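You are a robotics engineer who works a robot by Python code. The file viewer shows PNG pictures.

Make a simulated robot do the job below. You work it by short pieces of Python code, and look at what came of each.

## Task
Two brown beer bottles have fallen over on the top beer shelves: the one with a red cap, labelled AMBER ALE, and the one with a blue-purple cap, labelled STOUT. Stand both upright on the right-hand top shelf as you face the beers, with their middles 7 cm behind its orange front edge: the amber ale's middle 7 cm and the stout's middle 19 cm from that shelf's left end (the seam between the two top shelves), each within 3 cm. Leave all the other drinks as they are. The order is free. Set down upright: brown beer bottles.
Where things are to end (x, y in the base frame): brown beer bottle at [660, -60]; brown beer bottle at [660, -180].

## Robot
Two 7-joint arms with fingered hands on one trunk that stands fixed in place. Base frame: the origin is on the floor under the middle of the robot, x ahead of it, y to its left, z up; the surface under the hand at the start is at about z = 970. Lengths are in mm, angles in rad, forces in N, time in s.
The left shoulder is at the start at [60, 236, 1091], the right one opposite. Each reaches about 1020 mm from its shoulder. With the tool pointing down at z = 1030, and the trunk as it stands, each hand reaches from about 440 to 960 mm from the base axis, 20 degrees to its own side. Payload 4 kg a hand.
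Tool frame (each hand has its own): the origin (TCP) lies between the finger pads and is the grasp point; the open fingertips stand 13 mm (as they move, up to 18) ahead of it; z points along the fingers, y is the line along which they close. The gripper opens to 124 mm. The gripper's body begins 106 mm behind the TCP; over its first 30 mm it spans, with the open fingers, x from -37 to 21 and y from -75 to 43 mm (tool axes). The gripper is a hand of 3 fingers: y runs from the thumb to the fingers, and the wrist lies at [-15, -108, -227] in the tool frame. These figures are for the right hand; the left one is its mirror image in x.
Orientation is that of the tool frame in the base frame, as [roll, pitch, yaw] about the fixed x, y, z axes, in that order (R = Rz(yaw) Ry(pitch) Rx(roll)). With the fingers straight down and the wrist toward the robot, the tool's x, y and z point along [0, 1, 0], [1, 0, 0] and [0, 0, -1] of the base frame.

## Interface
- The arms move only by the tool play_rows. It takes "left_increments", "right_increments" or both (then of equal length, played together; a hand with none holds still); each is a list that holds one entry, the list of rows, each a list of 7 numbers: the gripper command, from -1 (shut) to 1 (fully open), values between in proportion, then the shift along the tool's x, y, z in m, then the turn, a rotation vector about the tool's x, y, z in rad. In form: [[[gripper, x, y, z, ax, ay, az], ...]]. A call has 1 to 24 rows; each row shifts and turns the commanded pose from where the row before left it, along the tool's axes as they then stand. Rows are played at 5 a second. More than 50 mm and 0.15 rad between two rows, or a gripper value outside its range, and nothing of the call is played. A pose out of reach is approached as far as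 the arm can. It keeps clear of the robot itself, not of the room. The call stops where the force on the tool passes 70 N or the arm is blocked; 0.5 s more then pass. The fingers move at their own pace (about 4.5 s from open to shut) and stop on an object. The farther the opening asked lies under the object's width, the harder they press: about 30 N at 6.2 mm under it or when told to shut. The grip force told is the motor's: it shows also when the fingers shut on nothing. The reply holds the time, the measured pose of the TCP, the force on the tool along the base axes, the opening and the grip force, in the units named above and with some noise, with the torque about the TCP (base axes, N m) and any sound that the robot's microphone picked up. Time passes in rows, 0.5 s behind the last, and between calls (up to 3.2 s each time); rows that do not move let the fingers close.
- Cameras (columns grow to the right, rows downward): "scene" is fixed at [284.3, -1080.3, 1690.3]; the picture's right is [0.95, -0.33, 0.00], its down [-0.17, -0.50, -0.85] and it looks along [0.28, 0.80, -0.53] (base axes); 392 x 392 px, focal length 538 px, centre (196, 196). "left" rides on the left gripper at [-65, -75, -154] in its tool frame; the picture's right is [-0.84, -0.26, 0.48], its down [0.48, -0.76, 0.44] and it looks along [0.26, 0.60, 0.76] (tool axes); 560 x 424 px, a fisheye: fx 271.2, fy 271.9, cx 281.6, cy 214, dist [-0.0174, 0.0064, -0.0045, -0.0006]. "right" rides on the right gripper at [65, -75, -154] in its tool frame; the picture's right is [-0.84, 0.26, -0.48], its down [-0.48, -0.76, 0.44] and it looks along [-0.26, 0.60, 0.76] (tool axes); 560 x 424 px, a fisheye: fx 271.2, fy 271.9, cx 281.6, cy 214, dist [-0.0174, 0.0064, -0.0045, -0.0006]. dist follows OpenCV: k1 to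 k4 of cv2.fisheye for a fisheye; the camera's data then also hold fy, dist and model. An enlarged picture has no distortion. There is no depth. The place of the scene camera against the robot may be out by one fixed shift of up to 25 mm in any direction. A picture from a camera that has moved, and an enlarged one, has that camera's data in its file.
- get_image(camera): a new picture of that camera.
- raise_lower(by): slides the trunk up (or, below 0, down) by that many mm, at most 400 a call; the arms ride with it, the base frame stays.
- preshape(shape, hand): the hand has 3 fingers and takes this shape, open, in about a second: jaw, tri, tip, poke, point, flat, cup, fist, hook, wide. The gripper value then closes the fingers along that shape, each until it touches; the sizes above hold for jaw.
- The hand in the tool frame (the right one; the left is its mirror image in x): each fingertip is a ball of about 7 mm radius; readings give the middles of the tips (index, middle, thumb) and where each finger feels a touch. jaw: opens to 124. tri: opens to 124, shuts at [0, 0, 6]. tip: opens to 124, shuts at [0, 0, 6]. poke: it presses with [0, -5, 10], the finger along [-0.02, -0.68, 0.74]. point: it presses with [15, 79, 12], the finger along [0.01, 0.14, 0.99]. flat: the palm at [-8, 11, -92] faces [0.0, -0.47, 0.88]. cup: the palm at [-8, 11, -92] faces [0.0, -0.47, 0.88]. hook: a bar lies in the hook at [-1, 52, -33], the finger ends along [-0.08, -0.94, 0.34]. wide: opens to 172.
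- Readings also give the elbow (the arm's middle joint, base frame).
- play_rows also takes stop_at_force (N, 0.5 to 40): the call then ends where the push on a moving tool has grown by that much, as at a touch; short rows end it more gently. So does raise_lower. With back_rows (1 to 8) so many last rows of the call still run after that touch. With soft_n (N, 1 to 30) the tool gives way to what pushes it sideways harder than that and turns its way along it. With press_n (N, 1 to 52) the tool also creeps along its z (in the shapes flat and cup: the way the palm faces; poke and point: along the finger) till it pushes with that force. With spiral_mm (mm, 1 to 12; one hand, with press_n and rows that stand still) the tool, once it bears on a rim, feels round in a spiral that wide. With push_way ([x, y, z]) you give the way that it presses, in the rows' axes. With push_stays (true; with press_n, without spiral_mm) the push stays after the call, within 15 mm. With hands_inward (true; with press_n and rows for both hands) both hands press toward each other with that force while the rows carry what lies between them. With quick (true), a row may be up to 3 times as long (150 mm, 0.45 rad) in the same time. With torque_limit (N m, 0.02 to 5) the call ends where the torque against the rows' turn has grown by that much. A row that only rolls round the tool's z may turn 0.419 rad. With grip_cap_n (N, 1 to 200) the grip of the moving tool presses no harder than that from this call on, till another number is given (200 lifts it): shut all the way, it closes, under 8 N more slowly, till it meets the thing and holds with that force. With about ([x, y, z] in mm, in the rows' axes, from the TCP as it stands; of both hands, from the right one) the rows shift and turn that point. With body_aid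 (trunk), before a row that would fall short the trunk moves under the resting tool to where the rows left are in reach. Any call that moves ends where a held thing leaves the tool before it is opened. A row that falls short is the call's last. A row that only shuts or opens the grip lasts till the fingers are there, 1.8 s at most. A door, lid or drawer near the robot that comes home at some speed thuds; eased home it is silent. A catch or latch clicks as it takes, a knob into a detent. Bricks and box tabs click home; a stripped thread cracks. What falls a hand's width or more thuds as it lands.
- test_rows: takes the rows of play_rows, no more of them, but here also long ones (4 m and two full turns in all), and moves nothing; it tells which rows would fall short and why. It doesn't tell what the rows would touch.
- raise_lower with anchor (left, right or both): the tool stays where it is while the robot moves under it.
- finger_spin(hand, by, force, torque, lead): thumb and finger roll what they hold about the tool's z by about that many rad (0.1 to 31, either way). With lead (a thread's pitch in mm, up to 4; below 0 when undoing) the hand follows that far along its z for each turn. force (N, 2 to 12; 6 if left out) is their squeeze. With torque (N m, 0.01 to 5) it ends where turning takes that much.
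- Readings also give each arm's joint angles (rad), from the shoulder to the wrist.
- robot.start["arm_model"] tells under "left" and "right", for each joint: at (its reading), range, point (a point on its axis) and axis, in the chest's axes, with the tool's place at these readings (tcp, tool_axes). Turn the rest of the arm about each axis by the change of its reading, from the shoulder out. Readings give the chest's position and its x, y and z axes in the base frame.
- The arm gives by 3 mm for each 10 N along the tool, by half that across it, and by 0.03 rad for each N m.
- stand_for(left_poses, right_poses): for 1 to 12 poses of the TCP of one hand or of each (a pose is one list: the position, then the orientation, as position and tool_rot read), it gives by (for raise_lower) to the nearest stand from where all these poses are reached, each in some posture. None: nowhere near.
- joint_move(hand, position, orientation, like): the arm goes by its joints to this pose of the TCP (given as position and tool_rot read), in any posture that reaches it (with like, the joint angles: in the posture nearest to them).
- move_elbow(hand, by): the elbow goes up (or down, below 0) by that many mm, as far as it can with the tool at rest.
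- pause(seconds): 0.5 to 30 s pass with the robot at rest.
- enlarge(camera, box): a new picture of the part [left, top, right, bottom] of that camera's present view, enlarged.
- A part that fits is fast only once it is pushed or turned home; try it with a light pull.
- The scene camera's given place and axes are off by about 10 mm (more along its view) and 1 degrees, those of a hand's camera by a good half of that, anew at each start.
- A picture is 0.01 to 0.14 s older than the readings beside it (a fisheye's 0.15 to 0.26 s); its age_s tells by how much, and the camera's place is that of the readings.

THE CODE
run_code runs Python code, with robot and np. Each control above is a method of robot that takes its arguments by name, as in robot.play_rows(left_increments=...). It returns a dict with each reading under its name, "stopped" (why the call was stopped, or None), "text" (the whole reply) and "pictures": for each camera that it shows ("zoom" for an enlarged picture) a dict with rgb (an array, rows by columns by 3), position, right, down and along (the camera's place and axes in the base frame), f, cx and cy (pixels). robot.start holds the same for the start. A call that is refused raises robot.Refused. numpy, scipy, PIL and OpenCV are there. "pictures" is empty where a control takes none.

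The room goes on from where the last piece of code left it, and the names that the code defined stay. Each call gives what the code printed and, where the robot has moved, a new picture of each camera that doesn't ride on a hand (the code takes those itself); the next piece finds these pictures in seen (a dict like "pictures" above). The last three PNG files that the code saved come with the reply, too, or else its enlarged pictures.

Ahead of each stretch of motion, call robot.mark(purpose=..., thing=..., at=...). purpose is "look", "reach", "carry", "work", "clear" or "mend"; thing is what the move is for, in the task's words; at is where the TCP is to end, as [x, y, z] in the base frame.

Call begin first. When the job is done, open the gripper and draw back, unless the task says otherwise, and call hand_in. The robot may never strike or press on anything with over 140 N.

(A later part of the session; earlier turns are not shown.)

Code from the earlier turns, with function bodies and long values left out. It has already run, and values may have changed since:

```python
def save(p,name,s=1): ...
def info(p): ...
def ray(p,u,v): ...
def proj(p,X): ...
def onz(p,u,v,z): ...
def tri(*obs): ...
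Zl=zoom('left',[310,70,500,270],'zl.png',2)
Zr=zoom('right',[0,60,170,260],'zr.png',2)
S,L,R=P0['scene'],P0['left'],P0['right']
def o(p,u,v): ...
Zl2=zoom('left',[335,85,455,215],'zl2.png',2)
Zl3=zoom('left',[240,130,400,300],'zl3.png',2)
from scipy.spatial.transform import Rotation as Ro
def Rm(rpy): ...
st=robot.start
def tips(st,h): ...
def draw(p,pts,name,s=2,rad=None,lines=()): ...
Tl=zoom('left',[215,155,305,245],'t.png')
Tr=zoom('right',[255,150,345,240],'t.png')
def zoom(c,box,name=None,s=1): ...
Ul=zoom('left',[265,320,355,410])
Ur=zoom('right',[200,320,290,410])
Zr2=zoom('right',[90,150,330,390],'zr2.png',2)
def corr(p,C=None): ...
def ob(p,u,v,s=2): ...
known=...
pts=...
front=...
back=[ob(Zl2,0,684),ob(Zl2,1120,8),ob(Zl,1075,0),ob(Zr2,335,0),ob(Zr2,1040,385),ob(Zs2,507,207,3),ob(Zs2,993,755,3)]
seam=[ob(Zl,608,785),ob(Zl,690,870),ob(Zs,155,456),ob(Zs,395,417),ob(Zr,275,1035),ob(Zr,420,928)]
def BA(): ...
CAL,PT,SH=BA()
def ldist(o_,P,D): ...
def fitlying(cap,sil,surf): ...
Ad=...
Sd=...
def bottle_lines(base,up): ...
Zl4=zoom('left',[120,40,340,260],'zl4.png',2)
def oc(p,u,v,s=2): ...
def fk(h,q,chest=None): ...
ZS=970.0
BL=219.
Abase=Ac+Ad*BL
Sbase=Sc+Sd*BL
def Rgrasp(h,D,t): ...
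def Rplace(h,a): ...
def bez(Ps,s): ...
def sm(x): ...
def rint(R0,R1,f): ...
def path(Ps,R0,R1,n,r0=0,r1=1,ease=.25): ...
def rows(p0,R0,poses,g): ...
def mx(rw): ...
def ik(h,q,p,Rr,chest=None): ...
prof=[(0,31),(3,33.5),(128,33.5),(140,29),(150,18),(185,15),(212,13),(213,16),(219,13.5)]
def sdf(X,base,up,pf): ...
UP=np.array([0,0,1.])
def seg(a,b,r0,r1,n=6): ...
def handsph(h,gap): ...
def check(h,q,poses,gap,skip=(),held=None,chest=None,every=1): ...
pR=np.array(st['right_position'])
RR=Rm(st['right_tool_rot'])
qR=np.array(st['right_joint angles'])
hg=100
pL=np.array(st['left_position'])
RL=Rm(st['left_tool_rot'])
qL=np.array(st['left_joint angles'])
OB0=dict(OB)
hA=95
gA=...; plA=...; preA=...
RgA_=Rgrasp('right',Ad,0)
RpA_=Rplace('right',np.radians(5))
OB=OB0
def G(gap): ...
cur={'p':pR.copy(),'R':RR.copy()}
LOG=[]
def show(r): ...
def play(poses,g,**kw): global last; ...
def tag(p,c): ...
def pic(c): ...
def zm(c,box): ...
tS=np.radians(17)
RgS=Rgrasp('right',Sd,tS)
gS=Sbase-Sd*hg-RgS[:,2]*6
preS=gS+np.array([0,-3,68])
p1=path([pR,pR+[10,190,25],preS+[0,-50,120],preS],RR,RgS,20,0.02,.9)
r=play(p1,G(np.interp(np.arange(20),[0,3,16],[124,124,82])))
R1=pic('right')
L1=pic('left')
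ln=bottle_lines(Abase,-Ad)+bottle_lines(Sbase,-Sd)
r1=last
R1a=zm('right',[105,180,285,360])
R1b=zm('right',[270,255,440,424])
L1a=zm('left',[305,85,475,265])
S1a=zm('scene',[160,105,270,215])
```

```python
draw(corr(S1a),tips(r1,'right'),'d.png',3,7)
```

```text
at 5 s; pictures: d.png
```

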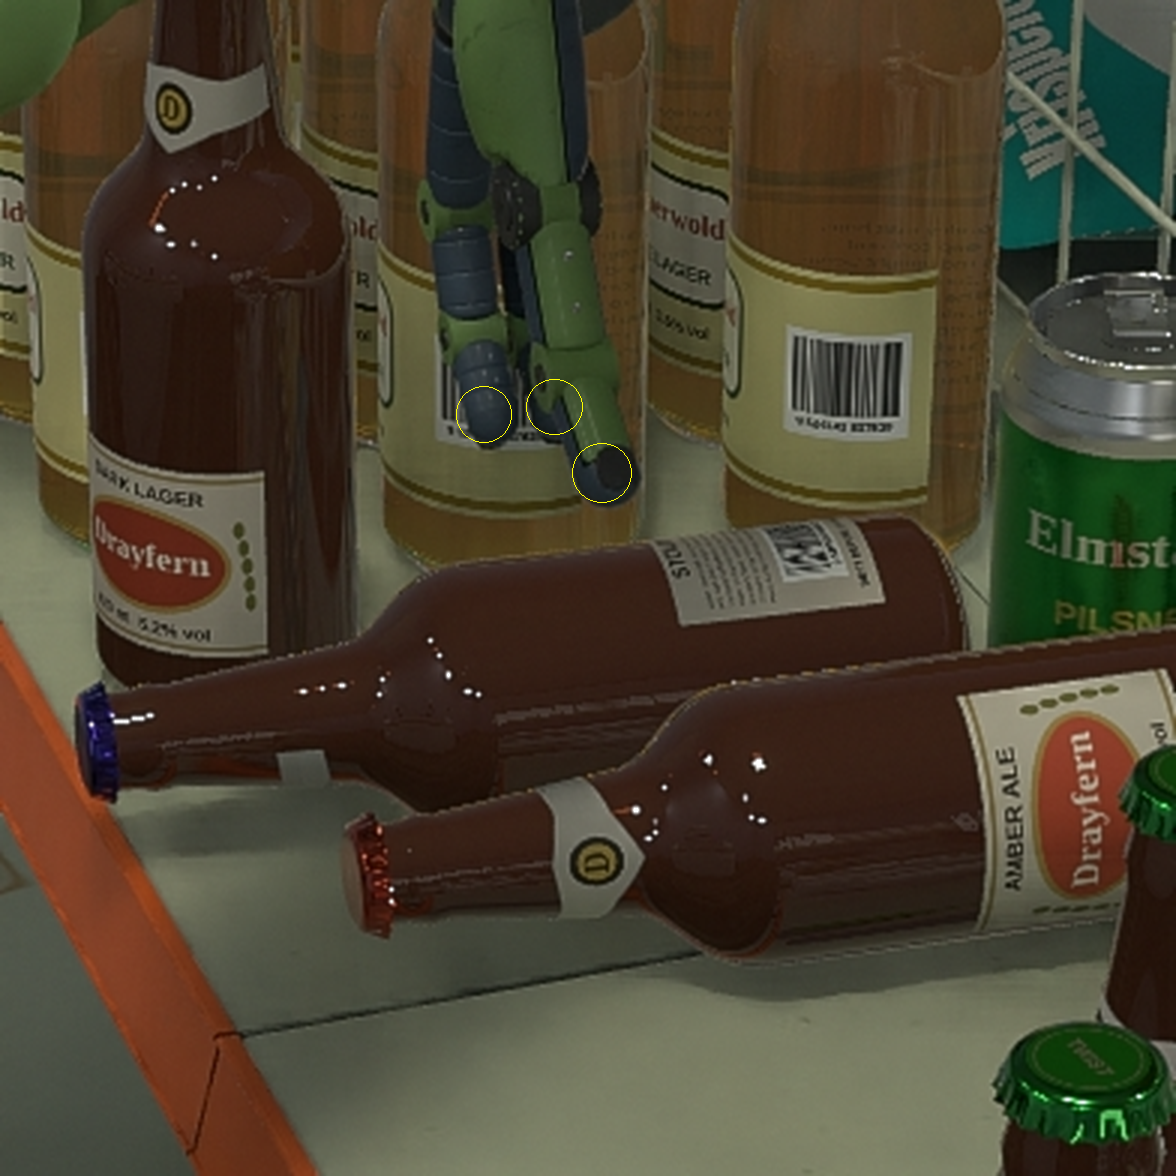

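```python
def renom(p,r):
    h=p['cam']; p['position']=np.array(r[h+'_position'])+Rm(r[h+'_tool_rot'])@np.array([65 if h=='right' else -65,-75,-154.])
for p in (L,Zl,Zl2,Zl3,Zl4,Tl,Ul,R,Zr,Zr2,Tr,Ur): renom(p,st)
for p in (R1,R1a,R1b,L1,L1a): renom(p,r1)
t1=tips(r1,'right')
known+=[(t1[0],ob(L1a,236,661),1),(t1[1],ob(L1a,217,617),1),(t1[2],ob(L1a,540,428),1.5),(t1[0],ob(S1a,487,417,3),1),(t1[2],ob(S1a,606,476,3),1.5),(t1[0],ob(R1a,1098,223),1),(t1[2],ob(R1a,950,850),1.5)]
pts['seamT']+=[ob(R1a,160,721),ob(L1a,911,887)]
pts['al1']+=[ob(R1b,173,648),ob(L1a,557,315),ob(S1a,957,697,3)]
pts['al2']+=[ob(R1b,384,708),ob(L1a,482,222),ob(S1a,1165,669,3)]
pts['sl1']+=[ob(R1b,259,322),ob(S1a,885,602,3)]
pts['sl2']+=[ob(L1a,430,537),ob(S1a,681,626,3)]
pts['sl3']+=[ob(L1a,289,601)]
pts['can']+=[ob(R1b,736,431)]
pts['n1']=[ob(R1a,648,835),ob(L1a,684,602),ob(Zl2,757,796),ob(S1a,540,789,3)]
pts['n2']=[ob(R1a,714,855),ob(L1a,661,572),ob(Zl2,726,752),ob(S1a,580,777,3)]
pts['red']+=[ob(R1a,360,760),ob(L1a,797,745)]
pts['blue']+=[ob(L1a,581,1022),ob(R1a,328,199)]
front+=[ob(R1a,530,0),ob(R1a,0,1075),ob(L1a,355,1118),ob(L1a,1120,780)]
back+=[ob(R1b,268,772),ob(R1b,201,1119),ob(L1a,1012,0),ob(L1a,105,547)]
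seam+=[ob(R1a,200,731),ob(R1a,345,762)]
CAL,PT2,SH=BA(); PT.update(PT2); ZS=SH[0]
Ac,Ad,Ar=fitlying(PT['red'],[ob(Zl2,680,388),ob(Zl2,790,515),ob(Zl2,400,585),ob(Zl2,490,722),ob(S1a,800,955,3),ob(S1a,1050,926,3),ob(S1a,800,675,3),ob(S1a,1050,644,3),ob(R1b,75,335),ob(R1b,330,427),ob(R1b,0,697),ob(R1b,270,771)],[PT['al1'],PT['al2']])
Sc,Sd,Sr=fitlying(PT['blue'],[ob(Zl2,400,622),ob(Zl2,530,848),ob(Zl2,130,770),ob(Zl2,230,995),ob(S1a,500,560,3),ob(S1a,800,521,3),ob(R1a,780,627),ob(R1a,955,694),ob(R1a,930,281),ob(R1a,1118,366),ob(R1b,200,358)],[PT['sl1'],PT['sl2'],PT['sl3']])
```

```text
cost 40.15817711246026 277
[[ 1.0754 -7.9191  8.0092  0.0034  0.005   0.0161]
 [-2.9053  2.36   -0.4525  0.0067 -0.0043 -0.0073]
 [-1.4995  1.3129 -3.2417  0.0002 -0.0003  0.0055]]
zs,xf,xb,ys,yaw [969.473 605.422 859.462  15.755   0.002] [1.275 0.508 1.244 0.572 0.002]
seamT [601.9  15.8 969.8] [0.7 0.6 1.3]
seamB [593.8  16.2 938.9] [0.7 0.8 1.4]
red [ 637.9   23.9 1002.1] [0.7 0.6 1.1]
blue [ 595.2  107.1 1001.7] [0.6 0.6 1.3]
can [ 854.3   72.5 1091.8] [1.2 0.9 1.2]
A [ 696.5 -291.8 1191.1] [1.  0.8 1.2]
C [ 840.6 -402.8 1190.3] [2.4 1.9 2.3]
Lg [ 657.1  192.  1186.7] [2.1 1.1 2.2]
al1 [ 781.4    2.9 1036.3] [0.8 0.7 1. ]
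al2 [ 833.1   -1.4 1037.1] [0.9 0.8 1.1]
sl1 [ 788.2   63.8 1029.6] [0.8 0.8 1.1]
sl2 [ 736.3   69.3 1029.4] [0.9 0.8 1.2]
sl3 [ 743.1  113.2 1028.1] [1.2 1.  1.6]
n1 [ 683.6   25.5 1016.6] [0.8 0.7 1.2]
n2 [ 694.3   25.1 1018.4] [0.7 0.7 1.1]
[  -0.08210641   24.27581719 1003.3536048    34.11830508] [ 0.3 -0.2  0.2  0.5 -1.1 -0.1 -0.6 -0.5 -0.2  0.6 -0.1  0.5  0.4  1.3 -0.2  0.2  0.9]
[  -0.10698055  107.05177566 1002.67862145   34.55878676] [-0.2 -1.3  0.1  0.1 -1.2  0.7  1.1  0.2 -0.3  1.9  0.5 -0.   1.  -1.4  0.5  0.4 -1. ]
at 5 s; pictures: none, as the robot has not moved
```

```python
pc=np.array(r1['right_position']); Rc=Rm(r1['right_tool_rot'])
def tool(X): return (Rc.T@(np.array(X)-pc)).round(1)
def onx(o_,x):
    a,d=ray(*o_); n=Rc[:,0]; return tool(a+d*((pc+n*x-a)@n)/(d@n))
X=tri(oc(R1a,988,655),oc(L1a,457,455)); print('thumb IP',tool(X[0]),X[1])
X=tri(oc(R1b,148,80),oc(L1a,348,403)); print('thumb MCP',tool(X[0]),X[1])
for n,(u,v),x in [('IP',(457,455),9),('MCP',(348,403),12),('tip',(540,428),0),('nail',(578,410),0),('nail2',(540,388),0),('pad',(520,461),0),('pad2',(485,466),0),('IPinner',(445,485),8),('prox',(400,463),0),('PIP',(96,649),20),('DIP',(171,680),17),('itip',(236,661),8)]: print(n,onx(oc(L1a,u,v),x))
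L1b=zm('left',[345,100,420,175]); renom(L1b,r1); draw(corr(L1b),t1,'a.png',2,7)
```

```text
thumb IP [ 11.5 -31.5 -18.7] [0.2, 0.2]
thumb MCP [ 15.8 -22.6 -59.6] [0.7, 0.7]
IP [  9.  -31.1 -15.9]
MCP [ 12.  -21.7 -56.5]
tip [ -0.  -48.    4.8]
nail [ -0.  -56.8   7.5]
nail2 [  0.  -53.   -7.9]
pad [  0.  -40.1  11.4]
pad2 [  0.  -33.3   5. ]
IPinner [  8.  -24.6  -7.8]
prox [  0.  -19.3 -15.4]
PIP [ 20.   60.2 -48.4]
DIP [ 17.   57.4 -16.4]
itip [ 8.  45.8  4.4]
at 5 s; pictures: a.png
```

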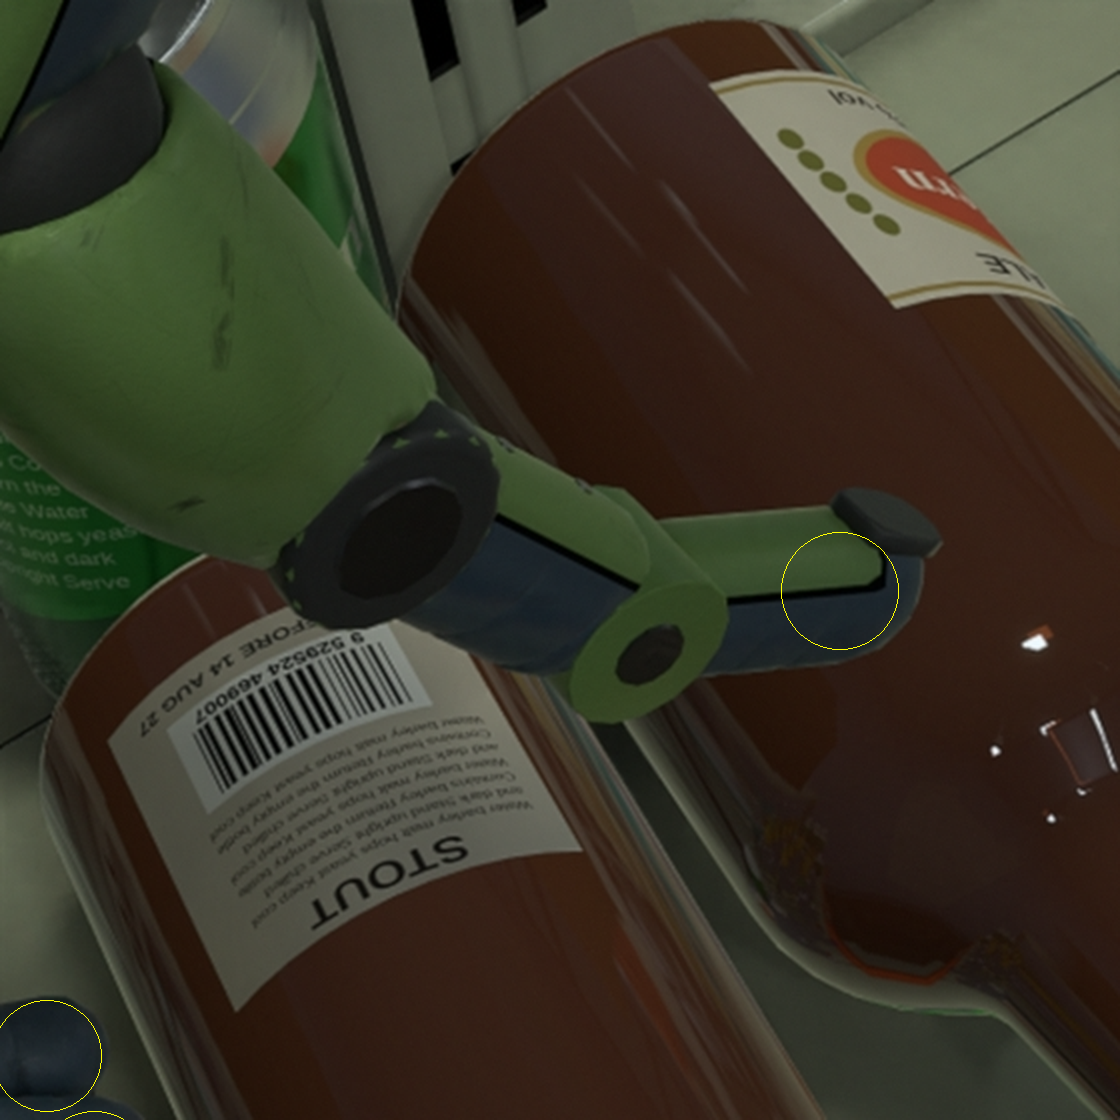

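```python
R1c=zm('right',[165,0,410,245]); renom(R1c,r1); L1c=zm('left',[265,110,385,280]); renom(L1c,r1)
ln=bottle_lines(np.array([*PT['Lg'][:2],ZS]),UP)
draw(corr(R1c),t1,'a.png',2,7,ln); draw(corr(L1c),t1,'b.png',2,7,ln)
```

```text
at 5 s; pictures: a.png, b.png
```

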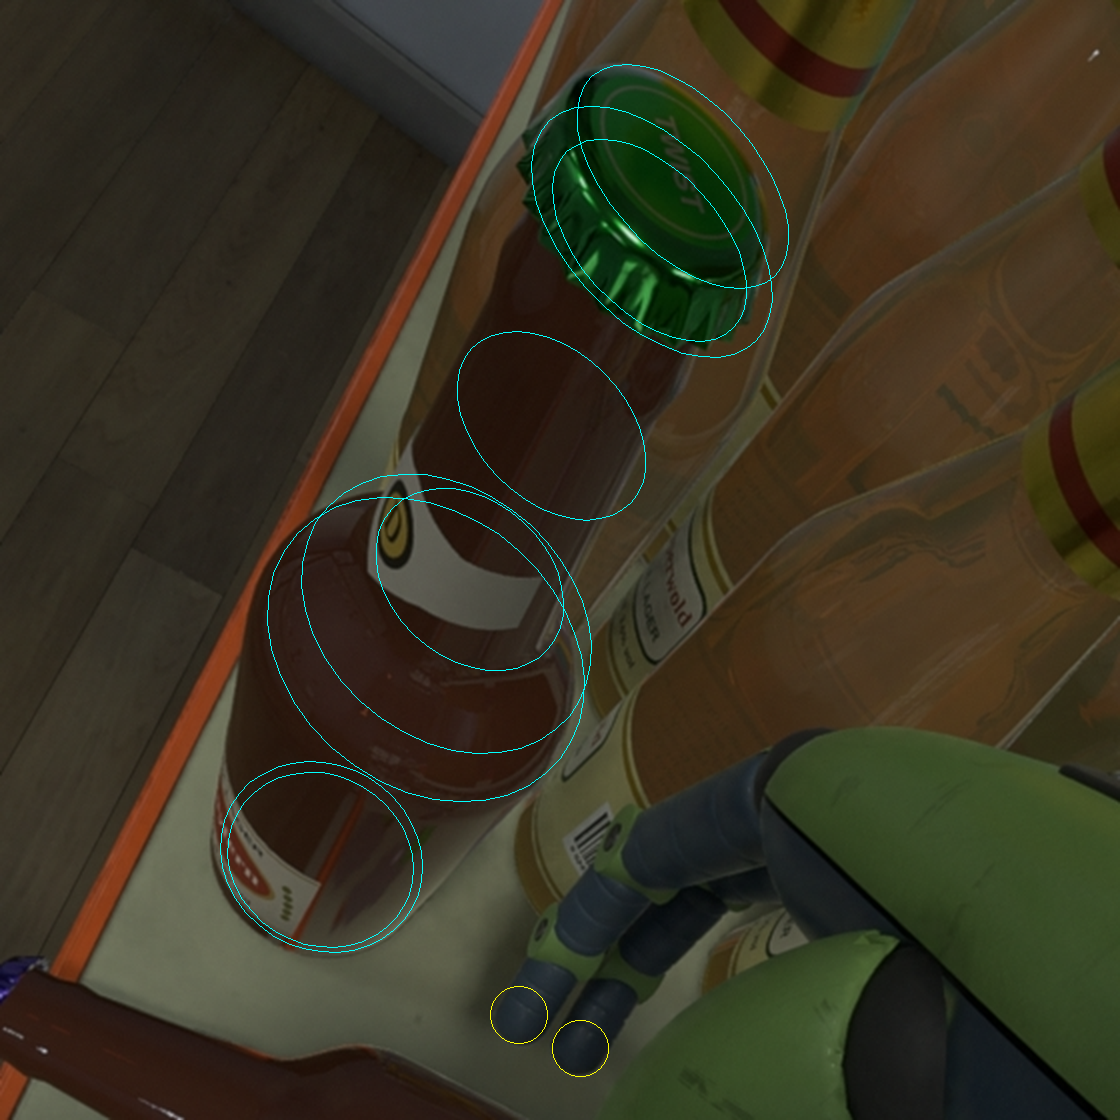

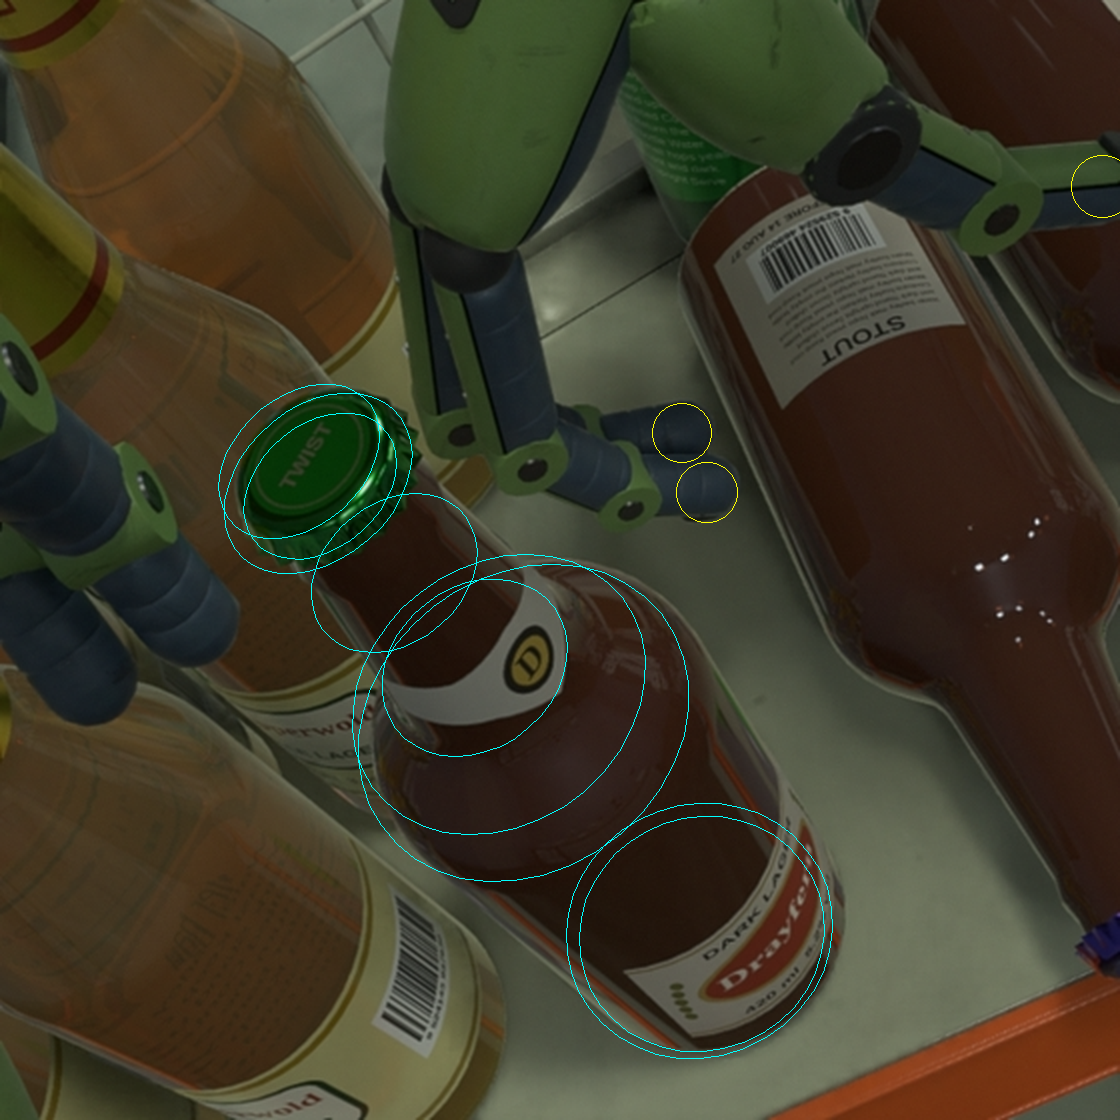

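```python
X=tri(oc(R1c,678,165),oc(L1c,305,455)); print('Lg',X); PT['Lg']=X[0]
for n,a,b in [('PIP',(611,837),(534,470)),('DIP',(541,936),(630,511))]:
    X=tri(oc(R1c,*a),oc(L1c,*b)); print(n,tool(X[0]),X[1])
# profile of the amber's shoulder from the silhouettes
def hr(o_,cap,D):
    a,d=ray(*o_); n=np.cross(d,D); r=(cap-a)@n/np.linalg.norm(n); s=np.linalg.lstsq(np.column_stack([d,-D]),cap-a,rcond=None)[0]; return round(BL-s[1],1),round(r,1)
print([hr(oc(R1a,u,v),Ac,Ad) for u,v in[(600,738),(700,758),(790,775),(820,769),(860,746),(900,734),(935,731),(600,955),(720,1003),(745,1060),(775,1118)]])
print([hr(oc(R1a,u,v),Sc,Sd) for u,v in[(650,467),(672,510),(690,560),(720,595),(780,627),(750,284),(800,272),(850,262),(890,266),(930,281)]])
prof=[(0,31),(3,34),(129,34),(135,32.5),(140,29),(146,22),(151,18.5),(185,15),(212,13),(213,16),(219,13.5)]
Abase=Ac+Ad*BL; Sbase=Sc+Sd*BL
OB['amber']=(Abase,-Ad,prof); OB['stout']=(Sbase,-Sd,prof); OB['Lg']=(np.array([*PT['Lg'][:2],ZS]),UP,prof)
def handsph(h,gap):
    d=(gap-80)/2; out={}
    tipy=48+d; dip=58.5+1.05*d; pip=62+1.0*d
    out['fing']=sum([seg([x0,tipy,4.7],[x1,dip,-15],7,8)+seg([x1,dip,-15],[x2,pip,-47],8,9)+seg([x2,pip,-47],[x3,38,-88],9,11) for x0,x1,x2,x3 in((8,9.5,11,12),(-10,-11,-13,-15))],[])
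    ip=-31.5-1.05*d; mcp=-22.5-.8*d
    out['thumb']=seg([0,-47.5-d,4.8],[0,ip,-18],8.5,9)+seg([0,ip,-18],[0,mcp,-59],9.5,12)+seg([0,mcp,-59],[0,-20,-110],14,20)
    out['palm']=seg([-5,25,-105],[-15,-66,-171],27,34)+seg([-15,-66,-171],[-15,-108,-227],34,41)
    out['cam']=[(np.array([65,-80,-162.]),25)]
    m=np.array([1 if h=='right' else -1,1,1])
    return {k:(np.array([c*m for c,r in v]),np.array([r for c,r in v])) for k,v in out.items()}
def clr(p,Rr,gap,names=('amber','stout','Lg','lag1')):
    out={}
    for k,(c,r) in handsph('right',gap).items():
        c=c@Rr.T+p
        for n in names:
            d=(sdf(c,*OB[n])-r).min()
            if d<12: out[k+'-'+n]=round(float(d),1)
        d=(c[:,2]-r-ZS).min()
        if d<12: out[k+'-shelf']=round(float(d),1)
    return out
for h_ in(100,104,108):
  for t_ in(20,24,28):
    for zc in(-2,1,4):
        gap=88; ip=-31.5-1.05*4; yc=ip+np.sqrt(45.5**2-(zc+18)**2)
        Rg=Rgrasp('right',Sd,np.radians(t_)); p=Sbase-Sd*h_-Rg@[0,yc,zc]
        print(h_,t_,zc,round(yc,1),clr(p,Rg,gap))
```

```text
Lg (array([ 655.6,  190.2, 1189.8]), [0.2, 0.2])
PIP [ 18.9  60.8 -46.7] [0.1, 0.1]
DIP [ 14.8  58.6 -12.7] [0.5, 0.5]
[(np.float64(186.2), np.float64(13.7)), (np.float64(168.7), np.float64(15.9)), (np.float64(152.3), np.float64(18.0)), (np.float64(147.4), np.float64(20.6)), (np.float64(141.9), np.float64(26.5)), (np.float64(135.5), np.float64(30.7)), (np.float64(129.2), np.float64(33.3)), (np.float64(171.7), np.float64(-16.1)), (np.float64(149.9), np.float64(-17.8)), (np.float64(142.7), np.float64(-24.3)), (np.float64(135.0), np.float64(-30.6))]
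[(np.float64(149.5), np.float64(-19.3)), (np.float64(142.5), np.float64(-24.6)), (np.float64(135.6), np.float64(-31.2)), (np.float64(128.0), np.float64(-34.6)), (np.float64(115.5), np.float64(-35.7)), (np.float64(149.3), np.float64(18.2)), (np.float64(142.2), np.float64(24.4)), (np.float64(134.7), np.float64(30.5)), (np.float64(127.6), np.float64(33.3)), (np.float64(119.2), np.float64(34.3))]
100 20 -2 6.9 {'fing-stout': 4.6, 'fing-shelf': 4.5, 'thumb-amber': -5.0, 'thumb-stout': 2.0}
100 20 1 5.6 {'fing-stout': 5.5, 'fing-shelf': 6.9, 'thumb-amber': -2.5, 'thumb-stout': 2.0}
100 20 4 4.1 {'fing-stout': 6.9, 'fing-shelf': 9.2, 'thumb-amber': -0.1, 'thumb-stout': 2.0}
100 24 -2 6.9 {'fing-stout': 4.6, 'fing-shelf': 1.7, 'thumb-amber': -2.4, 'thumb-stout': 2.0}
100 24 1 5.6 {'fing-stout': 5.5, 'fing-shelf': 4.0, 'thumb-amber': -0.0, 'thumb-stout': 2.0}
100 24 4 4.1 {'fing-stout': 6.9, 'fing-shelf': 6.1, 'thumb-amber': 2.1, 'thumb-stout': 2.0}
100 28 -2 6.9 {'fing-stout': 4.6, 'fing-shelf': -0.9, 'thumb-amber': 0.2, 'thumb-stout': 2.0}
100 28 1 5.6 {'fing-stout': 5.5, 'fing-shelf': 1.2, 'thumb-amber': 2.3, 'thumb-stout': 2.0}
100 28 4 4.1 {'fing-stout': 6.9, 'fing-shelf': 3.1, 'thumb-amber': 4.4, 'thumb-stout': 2.0, 'palm-lag1': 11.9}
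104 20 -2 6.9 {'fing-stout': 4.6, 'fing-shelf': 4.5, 'thumb-amber': -3.7, 'thumb-stout': 2.0}
104 20 1 5.6 {'fing-stout': 5.5, 'fing-shelf': 6.9, 'thumb-amber': -0.5, 'thumb-stout': 2.0}
104 20 4 4.1 {'fing-stout': 6.9, 'fing-Lg': 11.5, 'fing-shelf': 9.2, 'thumb-amber': 2.6, 'thumb-stout': 2.0}
104 24 -2 6.9 {'fing-stout': 4.6, 'fing-shelf': 1.7, 'thumb-amber': -0.4, 'thumb-stout': 2.0}
104 24 1 5.6 {'fing-stout': 5.5, 'fing-Lg': 11.6, 'fing-shelf': 4.0, 'thumb-amber': 2.6, 'thumb-stout': 2.0}
104 24 4 4.1 {'fing-stout': 6.9, 'fing-Lg': 10.7, 'fing-shelf': 6.1, 'thumb-amber': 5.2, 'thumb-stout': 2.0}
104 28 -2 6.9 {'fing-stout': 4.6, 'fing-Lg': 11.0, 'fing-shelf': -0.9, 'thumb-amber': 3.0, 'thumb-stout': 2.0}
104 28 1 5.6 {'fing-stout': 5.5, 'fing-Lg': 10.1, 'fing-shelf': 1.2, 'thumb-amber': 5.3, 'thumb-stout': 2.0, 'palm-Lg': 11.3}
104 28 4 4.1 {'fing-stout': 6.9, 'fing-Lg': 9.2, 'fing-shelf': 3.1, 'thumb-amber': 7.4, 'thumb-stout': 2.0, 'palm-Lg': 10.5}
108 20 -2 6.9 {'fing-stout': 4.6, 'fing-Lg': 9.1, 'fing-shelf': 4.5, 'thumb-amber': -3.2, 'thumb-stout': 2.0}
108 20 1 5.6 {'fing-stout': 5.5, 'fing-Lg': 8.3, 'fing-shelf': 6.9, 'thumb-amber': -0.1, 'thumb-stout': 2.0}
108 20 4 4.1 {'fing-stout': 6.9, 'fing-Lg': 7.6, 'fing-shelf': 9.2, 'thumb-amber': 3.3, 'thumb-stout': 2.0, 'palm-Lg': 11.4}
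108 24 -2 6.9 {'fing-stout': 4.6, 'fing-Lg': 8.6, 'fing-shelf': 1.7, 'thumb-amber': 0.0, 'thumb-stout': 2.0, 'palm-Lg': 10.7}
108 24 1 5.6 {'fing-stout': 5.5, 'fing-Lg': 7.8, 'fing-shelf': 4.0, 'thumb-amber': 3.3, 'thumb-stout': 2.0, 'palm-Lg': 9.7}
108 24 4 4.1 {'fing-stout': 6.9, 'fing-Lg': 7.0, 'fing-shelf': 6.1, 'thumb-amber': 6.6, 'thumb-stout': 2.0, 'palm-Lg': 8.7}
108 28 -2 6.9 {'fing-stout': 4.6, 'fing-Lg': 7.3, 'fing-shelf': -0.9, 'thumb-amber': 3.6, 'thumb-stout': 2.0, 'palm-Lg': 8.4}
108 28 1 5.6 {'fing-stout': 5.5, 'fing-Lg': 6.4, 'fing-shelf': 1.2, 'thumb-amber': 6.8, 'thumb-stout': 2.0, 'palm-Lg': 7.5}
108 28 4 4.1 {'fing-stout': 6.9, 'fing-Lg': 5.4, 'fing-shelf': 3.1, 'thumb-amber': 10.1, 'thumb-stout': 2.0, 'palm-Lg': 6.7}
at 5 s; pictures: none, as the robot has not moved
```

```python
hg=103.5; tS=np.radians(24.5); RgS=Rgrasp('right',Sd,tS); cS=np.array([0,5.8,1.0]); gS=Sbase-Sd*hg-RgS@cS
p2=path([cur['p'],gS+[0,9,48],gS+[1,9,24],gS],cur['R'],RgS,10,0,.6,ease=.15)
for p,Rr in p2: print(p.round(1),clr(p,Rr,88))
q=check('right',np.array(last['right_joint angles']),p2,88,every=3)
print(robot.test_rows(right_increments=[rows(cur['p'],cur['R'],p2,G(90))])['text'])
```

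```text
[ 713.6   94.  1073.3] {}
[ 712.4   95.5 1065.6] {}
[ 711.6   96.3 1059.4] {}
[ 711.1   96.9 1053.7] {'fing-Lg': 11.7}
[ 710.7   97.1 1047.6] {'fing-stout': 11.7, 'fing-Lg': 10.8}
[ 710.4   97.  1040.2] {'fing-stout': 8.3, 'fing-Lg': 10.0}
[ 710.1   96.  1030.1] {'fing-stout': 5.7, 'fing-Lg': 9.9}
[ 709.9   94.  1019.6] {'fing-stout': 4.6, 'fing-Lg': 10.5, 'thumb-amber': 11.1, 'thumb-stout': 11.0}
[ 709.6   91.1 1009.3] {'fing-stout': 4.9, 'fing-Lg': 11.6, 'fing-shelf': 7.0, 'thumb-amber': 4.9, 'thumb-stout': 4.0}
[ 709.5   89.9 1006. ] {'fing-stout': 5.4, 'fing-Lg': 12.0, 'fing-shelf': 3.7, 'thumb-amber': 2.6, 'thumb-stout': 2.2}
0 [ 714.   94. 1073.] [-0.37  1.18  0.45  0.55 -0.44  1.44 -0.86] e0.0 elb [ 408. -131. 1257.] [(16, 'fing', 'Lg'), (22, 'fing', 'lag1'), (29, 'fing', 'stout')]
3 [ 711.   97. 1054.] [-0.41  1.23  0.42  0.5  -0.47  1.47 -0.85] e0.0 elb [ 408. -112. 1242.] [(12, 'fing', 'Lg'), (15, 'fing', 'stout'), (18, 'fing', 'lag1')]
6 [ 710.   96. 1030.] [-0.42  1.26  0.39  0.5  -0.5   1.47 -0.85] e0.0 elb [ 410. -104. 1232.] [(6, 'fing', 'stout'), (10, 'fing', 'Lg'), (14, 'palm', 'Lg')]
9 [ 709.   90. 1006.] [-0.38  1.23  0.39  0.63 -0.5   1.39 -0.83] e0.0 elb [ 413. -122. 1238.] [(2, 'thumb', 'stout'), (3, 'thumb', 'amber'), (4, 'fing', 'shelf')]
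every row is in reach
right fingertips at the last pose, as now bent (base frame): [[706.0, 132.0, 982.0], [723.0, 130.0, 982.0], [705.0, 45.0, 1021.0]]
at 5 s; pictures: scene
```

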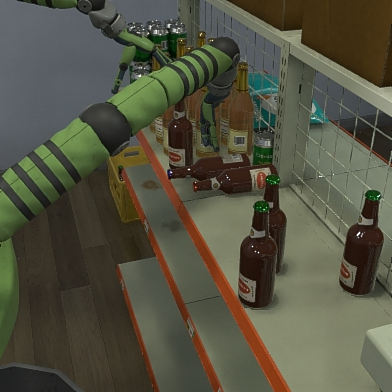

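```python
robot.mark(purpose='reach',thing='brown beer bottle (stout)',at=[float(v) for v in gS.round()])
r=play(p2,G(90),stop_at_force=7)
L2=zm('left',[305,85,475,265]); renom(L2,r); R2=zm('right',[130,150,400,420]); renom(R2,r)
ln=bottle_lines(Abase,-Ad)+bottle_lines(Sbase,-Sd)
draw(corr(L2),tips(r,'right'),'a.png',2,7,ln); draw(corr(R2),tips(r,'right'),'b.png',2,7,ln)
```

```text
max step (np.float64(10.7), np.float64(0.027))
None
clock: 9.0
left_position: [560.4, 218.4, 1206.9]
right_position: [710.0, 89.9, 1005.8]
right_tool_rot: [-2.713, -0.001, 3.032]
right_contact_force: [-1.1, -0.5, -0.6]
right_moment: [0.0, 0.0, 0.02]
right_finger_gap: 88.8
right_gripper_force: 0.2
right_shape: jaw
right_fingertips: [[8.1, 52.5, 5.1], [-8.6, 52.0, 4.6], [0.3, -53.2, 3.9]]
right_joint angles: [-0.379, 1.213, 0.382, 0.651, -0.494, 1.381, -0.824]
right_elbow: [412.3, -124.4, 1241.1]
right joints allow a turn about the tool's z of: [1.222, -0.175]
trunk travel left (down, up): [-454.0, 136.0]
chest position: [3.4, 1.4, 1091.2]
chest axes: [[1.0, 0.0, -0.0022], [0.0, 1.0, -0.0009], [0.0022, 0.0009, 1.0]]
err [ 0.5  0.  -0.2] [-0.001  0.001 -0.003]
at 9 s; pictures: scene, a.png, b.png
```

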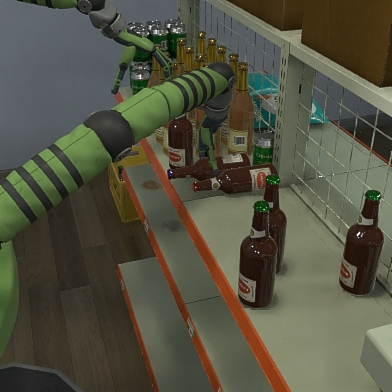

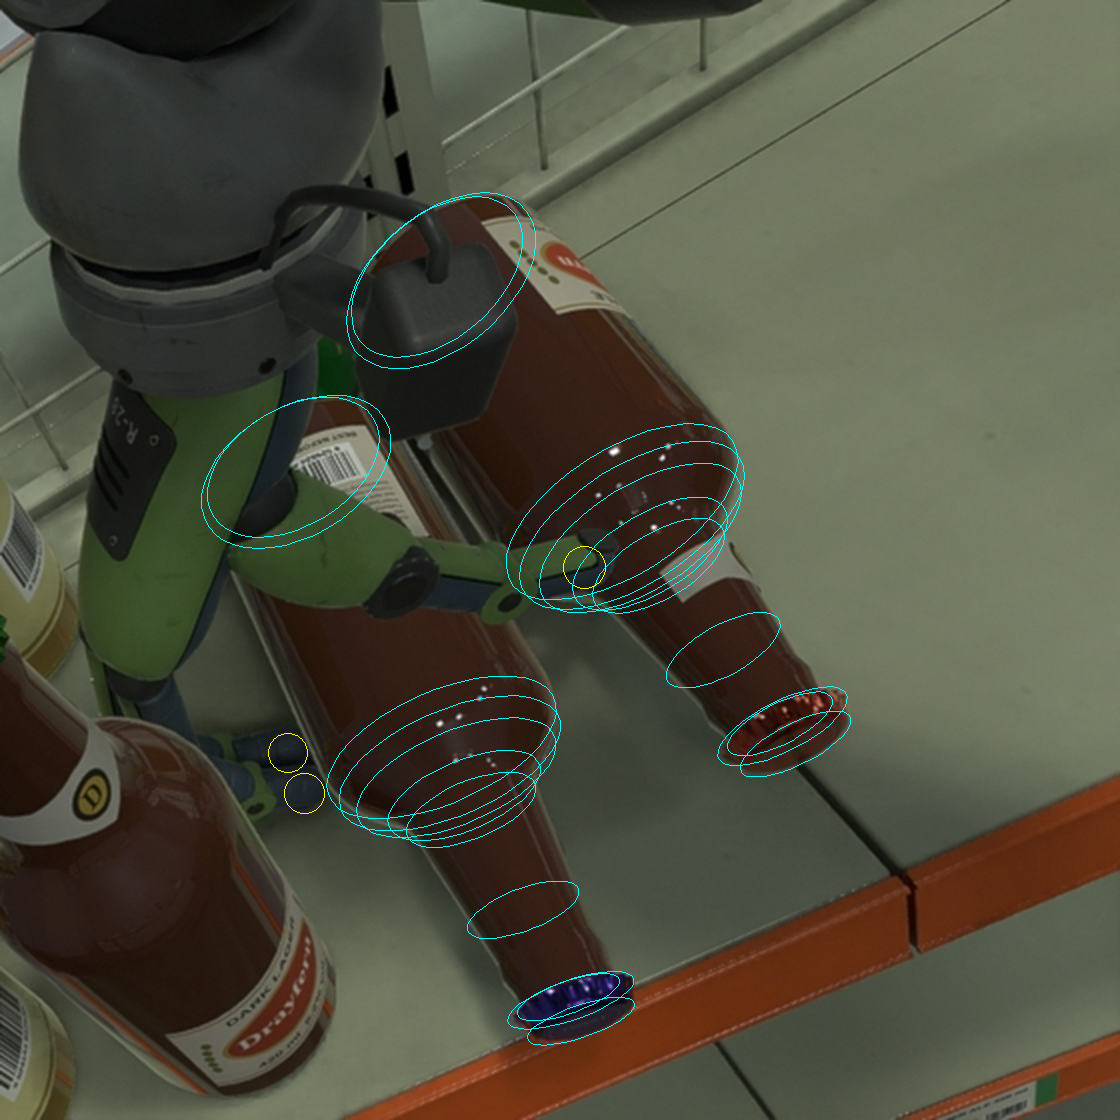

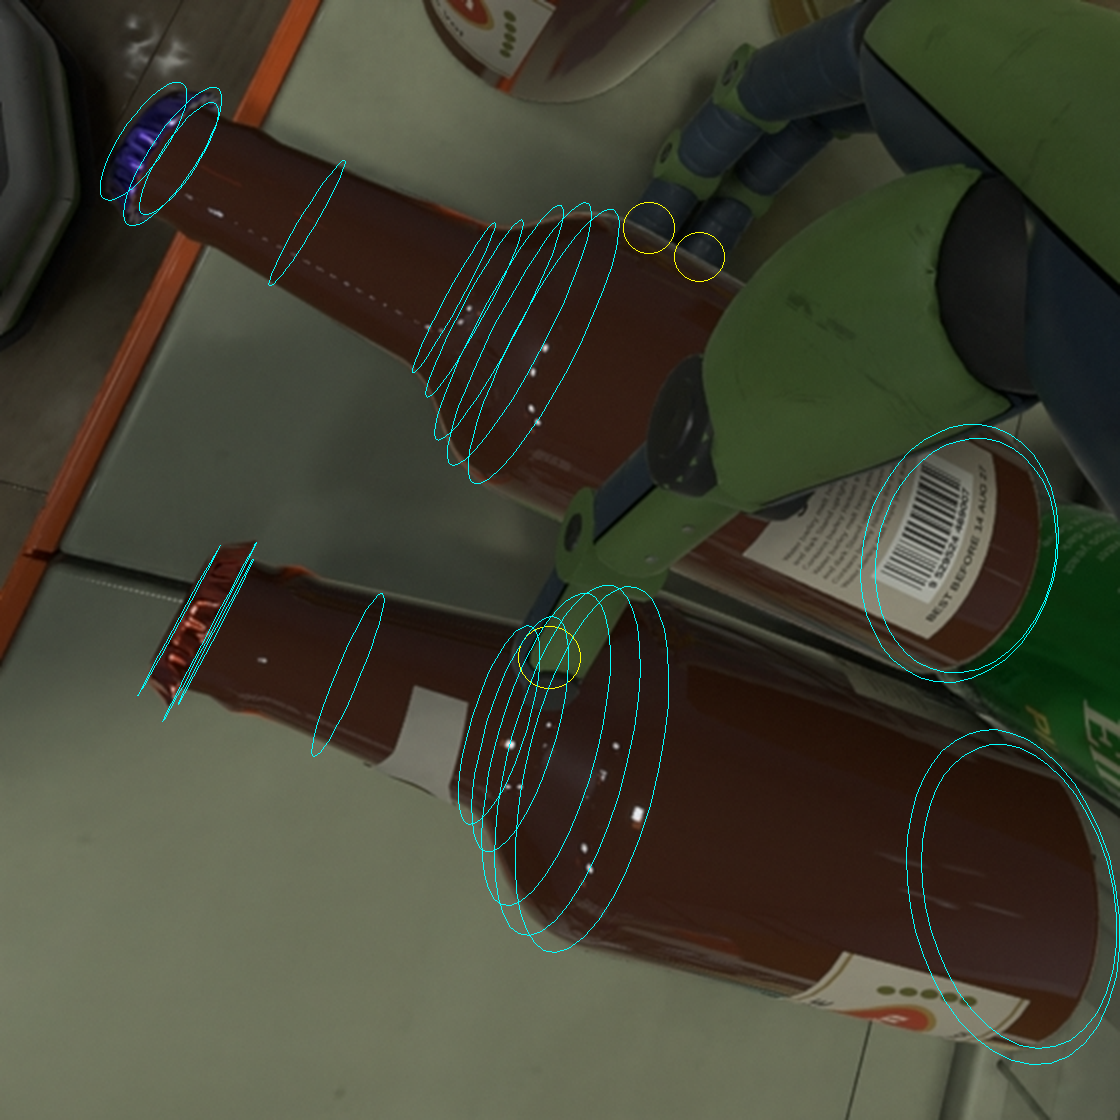

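```python
r=play([(gS,RgS)]*2,-1)
L3=zm('left',[305,85,475,265]); renom(L3,r); R3=zm('right',[130,150,400,420]); renom(R3,r); r3=r
draw(corr(L3),tips(r,'right'),'a.png',2,7); draw(corr(R3),tips(r,'right'),'b.png',2,7,bottle_lines(Sbase,-Sd))
```

```text
max step (np.float64(0.0), np.float64(0.0))
None
clock: 10.4
left_position: [560.4, 218.2, 1206.9]
right_position: [710.2, 88.8, 1009.3]
right_tool_rot: [-2.713, -0.002, 3.031]
right_contact_force: [-0.8, -0.7, 4.4]
right_mean force: [-0.07, -0.28, 1.29]
right_moment: [0.04, -0.01, 0.0]
right_finger_gap: 70.7
right_gripper_force: 29.7
right_shape: jaw
right_fingertips: [[7.7, 44.3, 4.9], [-8.8, 43.9, 5.1], [-1.3, -39.3, 7.5]]
right_touch: [[8.1, 40.2, 5.2], [-8.9, 40.3, 4.5], [2.2, -21.0, -14.3]]
right_joint angles: [-0.379, 1.211, 0.382, 0.649, -0.494, 1.381, -0.824]
right_elbow: [414.6, -123.2, 1242.5]
right joints allow a turn about the tool's z of: [1.222, -0.175]
trunk travel left (down, up): [-454.0, 136.0]
chest position: [3.1, 1.2, 1091.3]
chest axes: [[1.0, -0.0001, -0.002], [0.0001, 1.0, -0.0008], [0.002, 0.0008, 1.0]]
err [ 0.7 -1.1  3.3] [-0.001  0.002 -0.004]
at 10 s; pictures: scene, a.png, b.png
```

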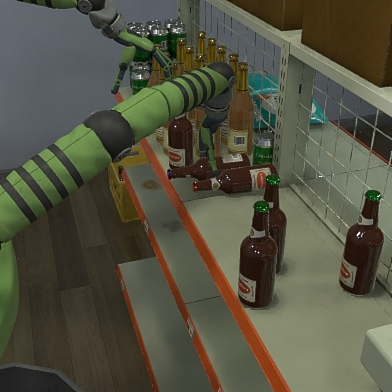

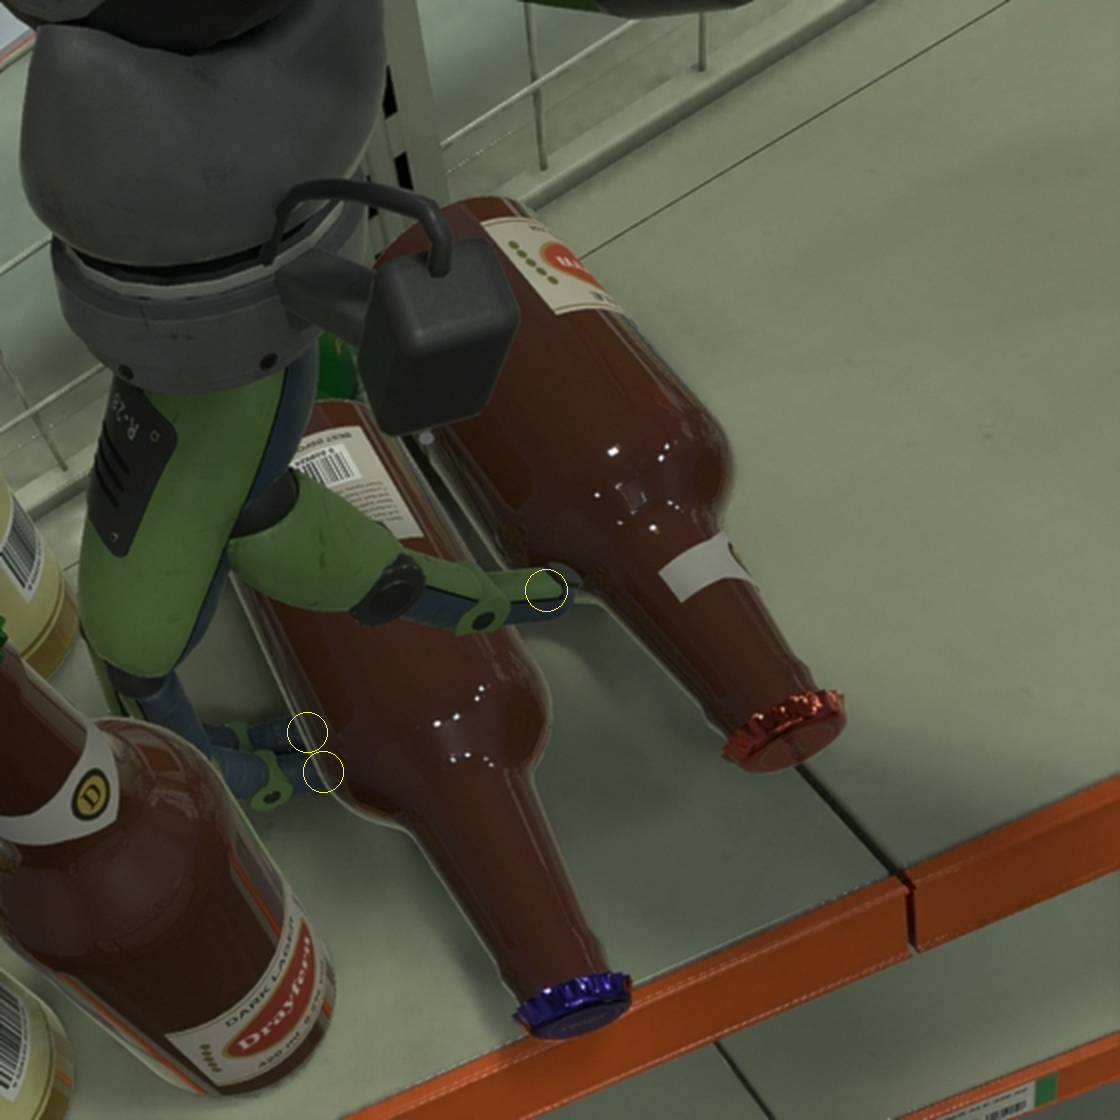

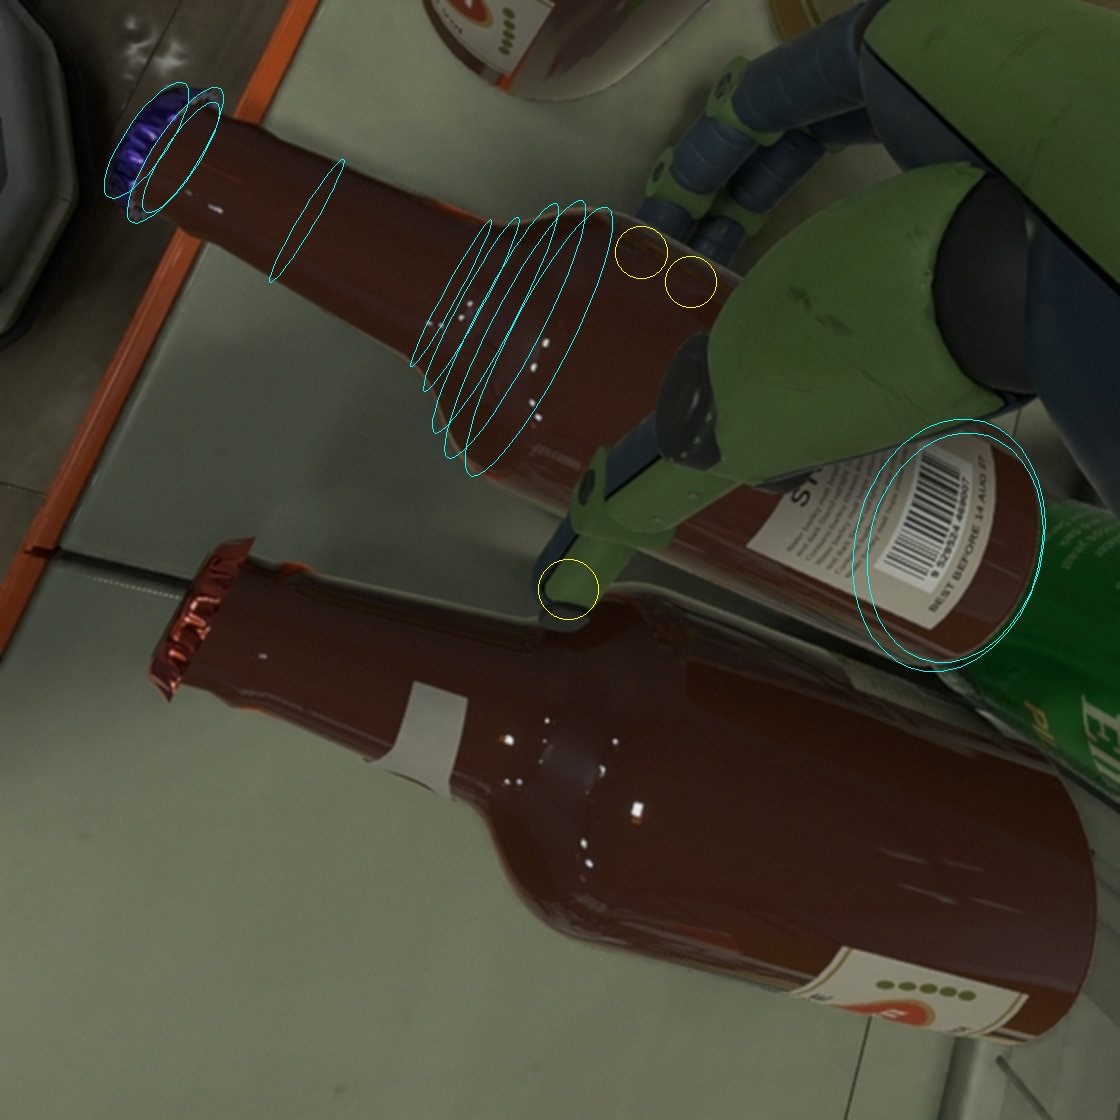

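```python
cur['p']=np.array(r3['right_position'])
aS=np.radians(18); RpS=Rplace('right',aS); cS=np.array([0,6.3,4.5]); plS=np.array([665,-177,ZS+hg])-RpS@cS
robot.mark(purpose='carry',thing='brown beer bottle (stout)',at=[float(v) for v in plS.round()])
p0=cur['p'].copy(); up1=path([p0,p0+[0,0,35],p0+[-5,-10,65]],RgS,RgS,7,ease=.4)
r=play(up1+[up1[-1]]*0,-1); r4=r
R4=zm('right',[130,150,400,420]); renom(R4,r); S4=zm('scene',[150,90,290,230])
def held_lines(r,b,u):
    p=np.array(r['right_position']); Rr=Rm(r['right_tool_rot']); return bottle_lines(p+Rr@b,Rr@u)
ln=held_lines(r,cS+[-hg,0,0],np.array([1.,0,0]))
draw(corr(R4),tips(r,'right'),'a.png',2,7,ln); draw(corr(S4),[],'b.png',2.5,7,ln)
```

```text
max step (np.float64(15.7), np.float64(0.0))
None
clock: 12.7
left_position: [560.6, 218.5, 1206.8]
right_position: [705.7, 79.6, 1071.5]
right_tool_rot: [-2.712, -0.001, 3.033]
right_contact_force: [-0.1, 0.3, -6.1]
right_moment: [-0.01, 0.15, -0.02]
right_finger_gap: 68.8
right_gripper_force: 29.9
right_shape: jaw
right_fingertips: [[8.0, 45.0, 4.6], [-8.8, 43.9, 5.1], [0.0, -37.0, 8.5]]
right_touch: [[8.0, 41.3, 6.0], [-8.6, 39.8, 5.9], [2.0, -18.7, -13.2]]
right_joint angles: [-0.417, 1.18, 0.382, 0.536, -0.478, 1.518, -0.846]
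right_elbow: [401.4, -115.1, 1261.7]
right joints allow a turn about the tool's z of: [1.396, 0.0]
trunk travel left (down, up): [-454.0, 136.0]
chest position: [3.8, 1.4, 1091.2]
chest axes: [[1.0, 0.0, -0.0026], [0.0, 1.0, -0.001], [0.0026, 0.001, 1.0]]
err [ 0.5  0.8 -2.8] [-0.002  0.001 -0.002]
at 13 s; pictures: scene, a.png, b.png
```

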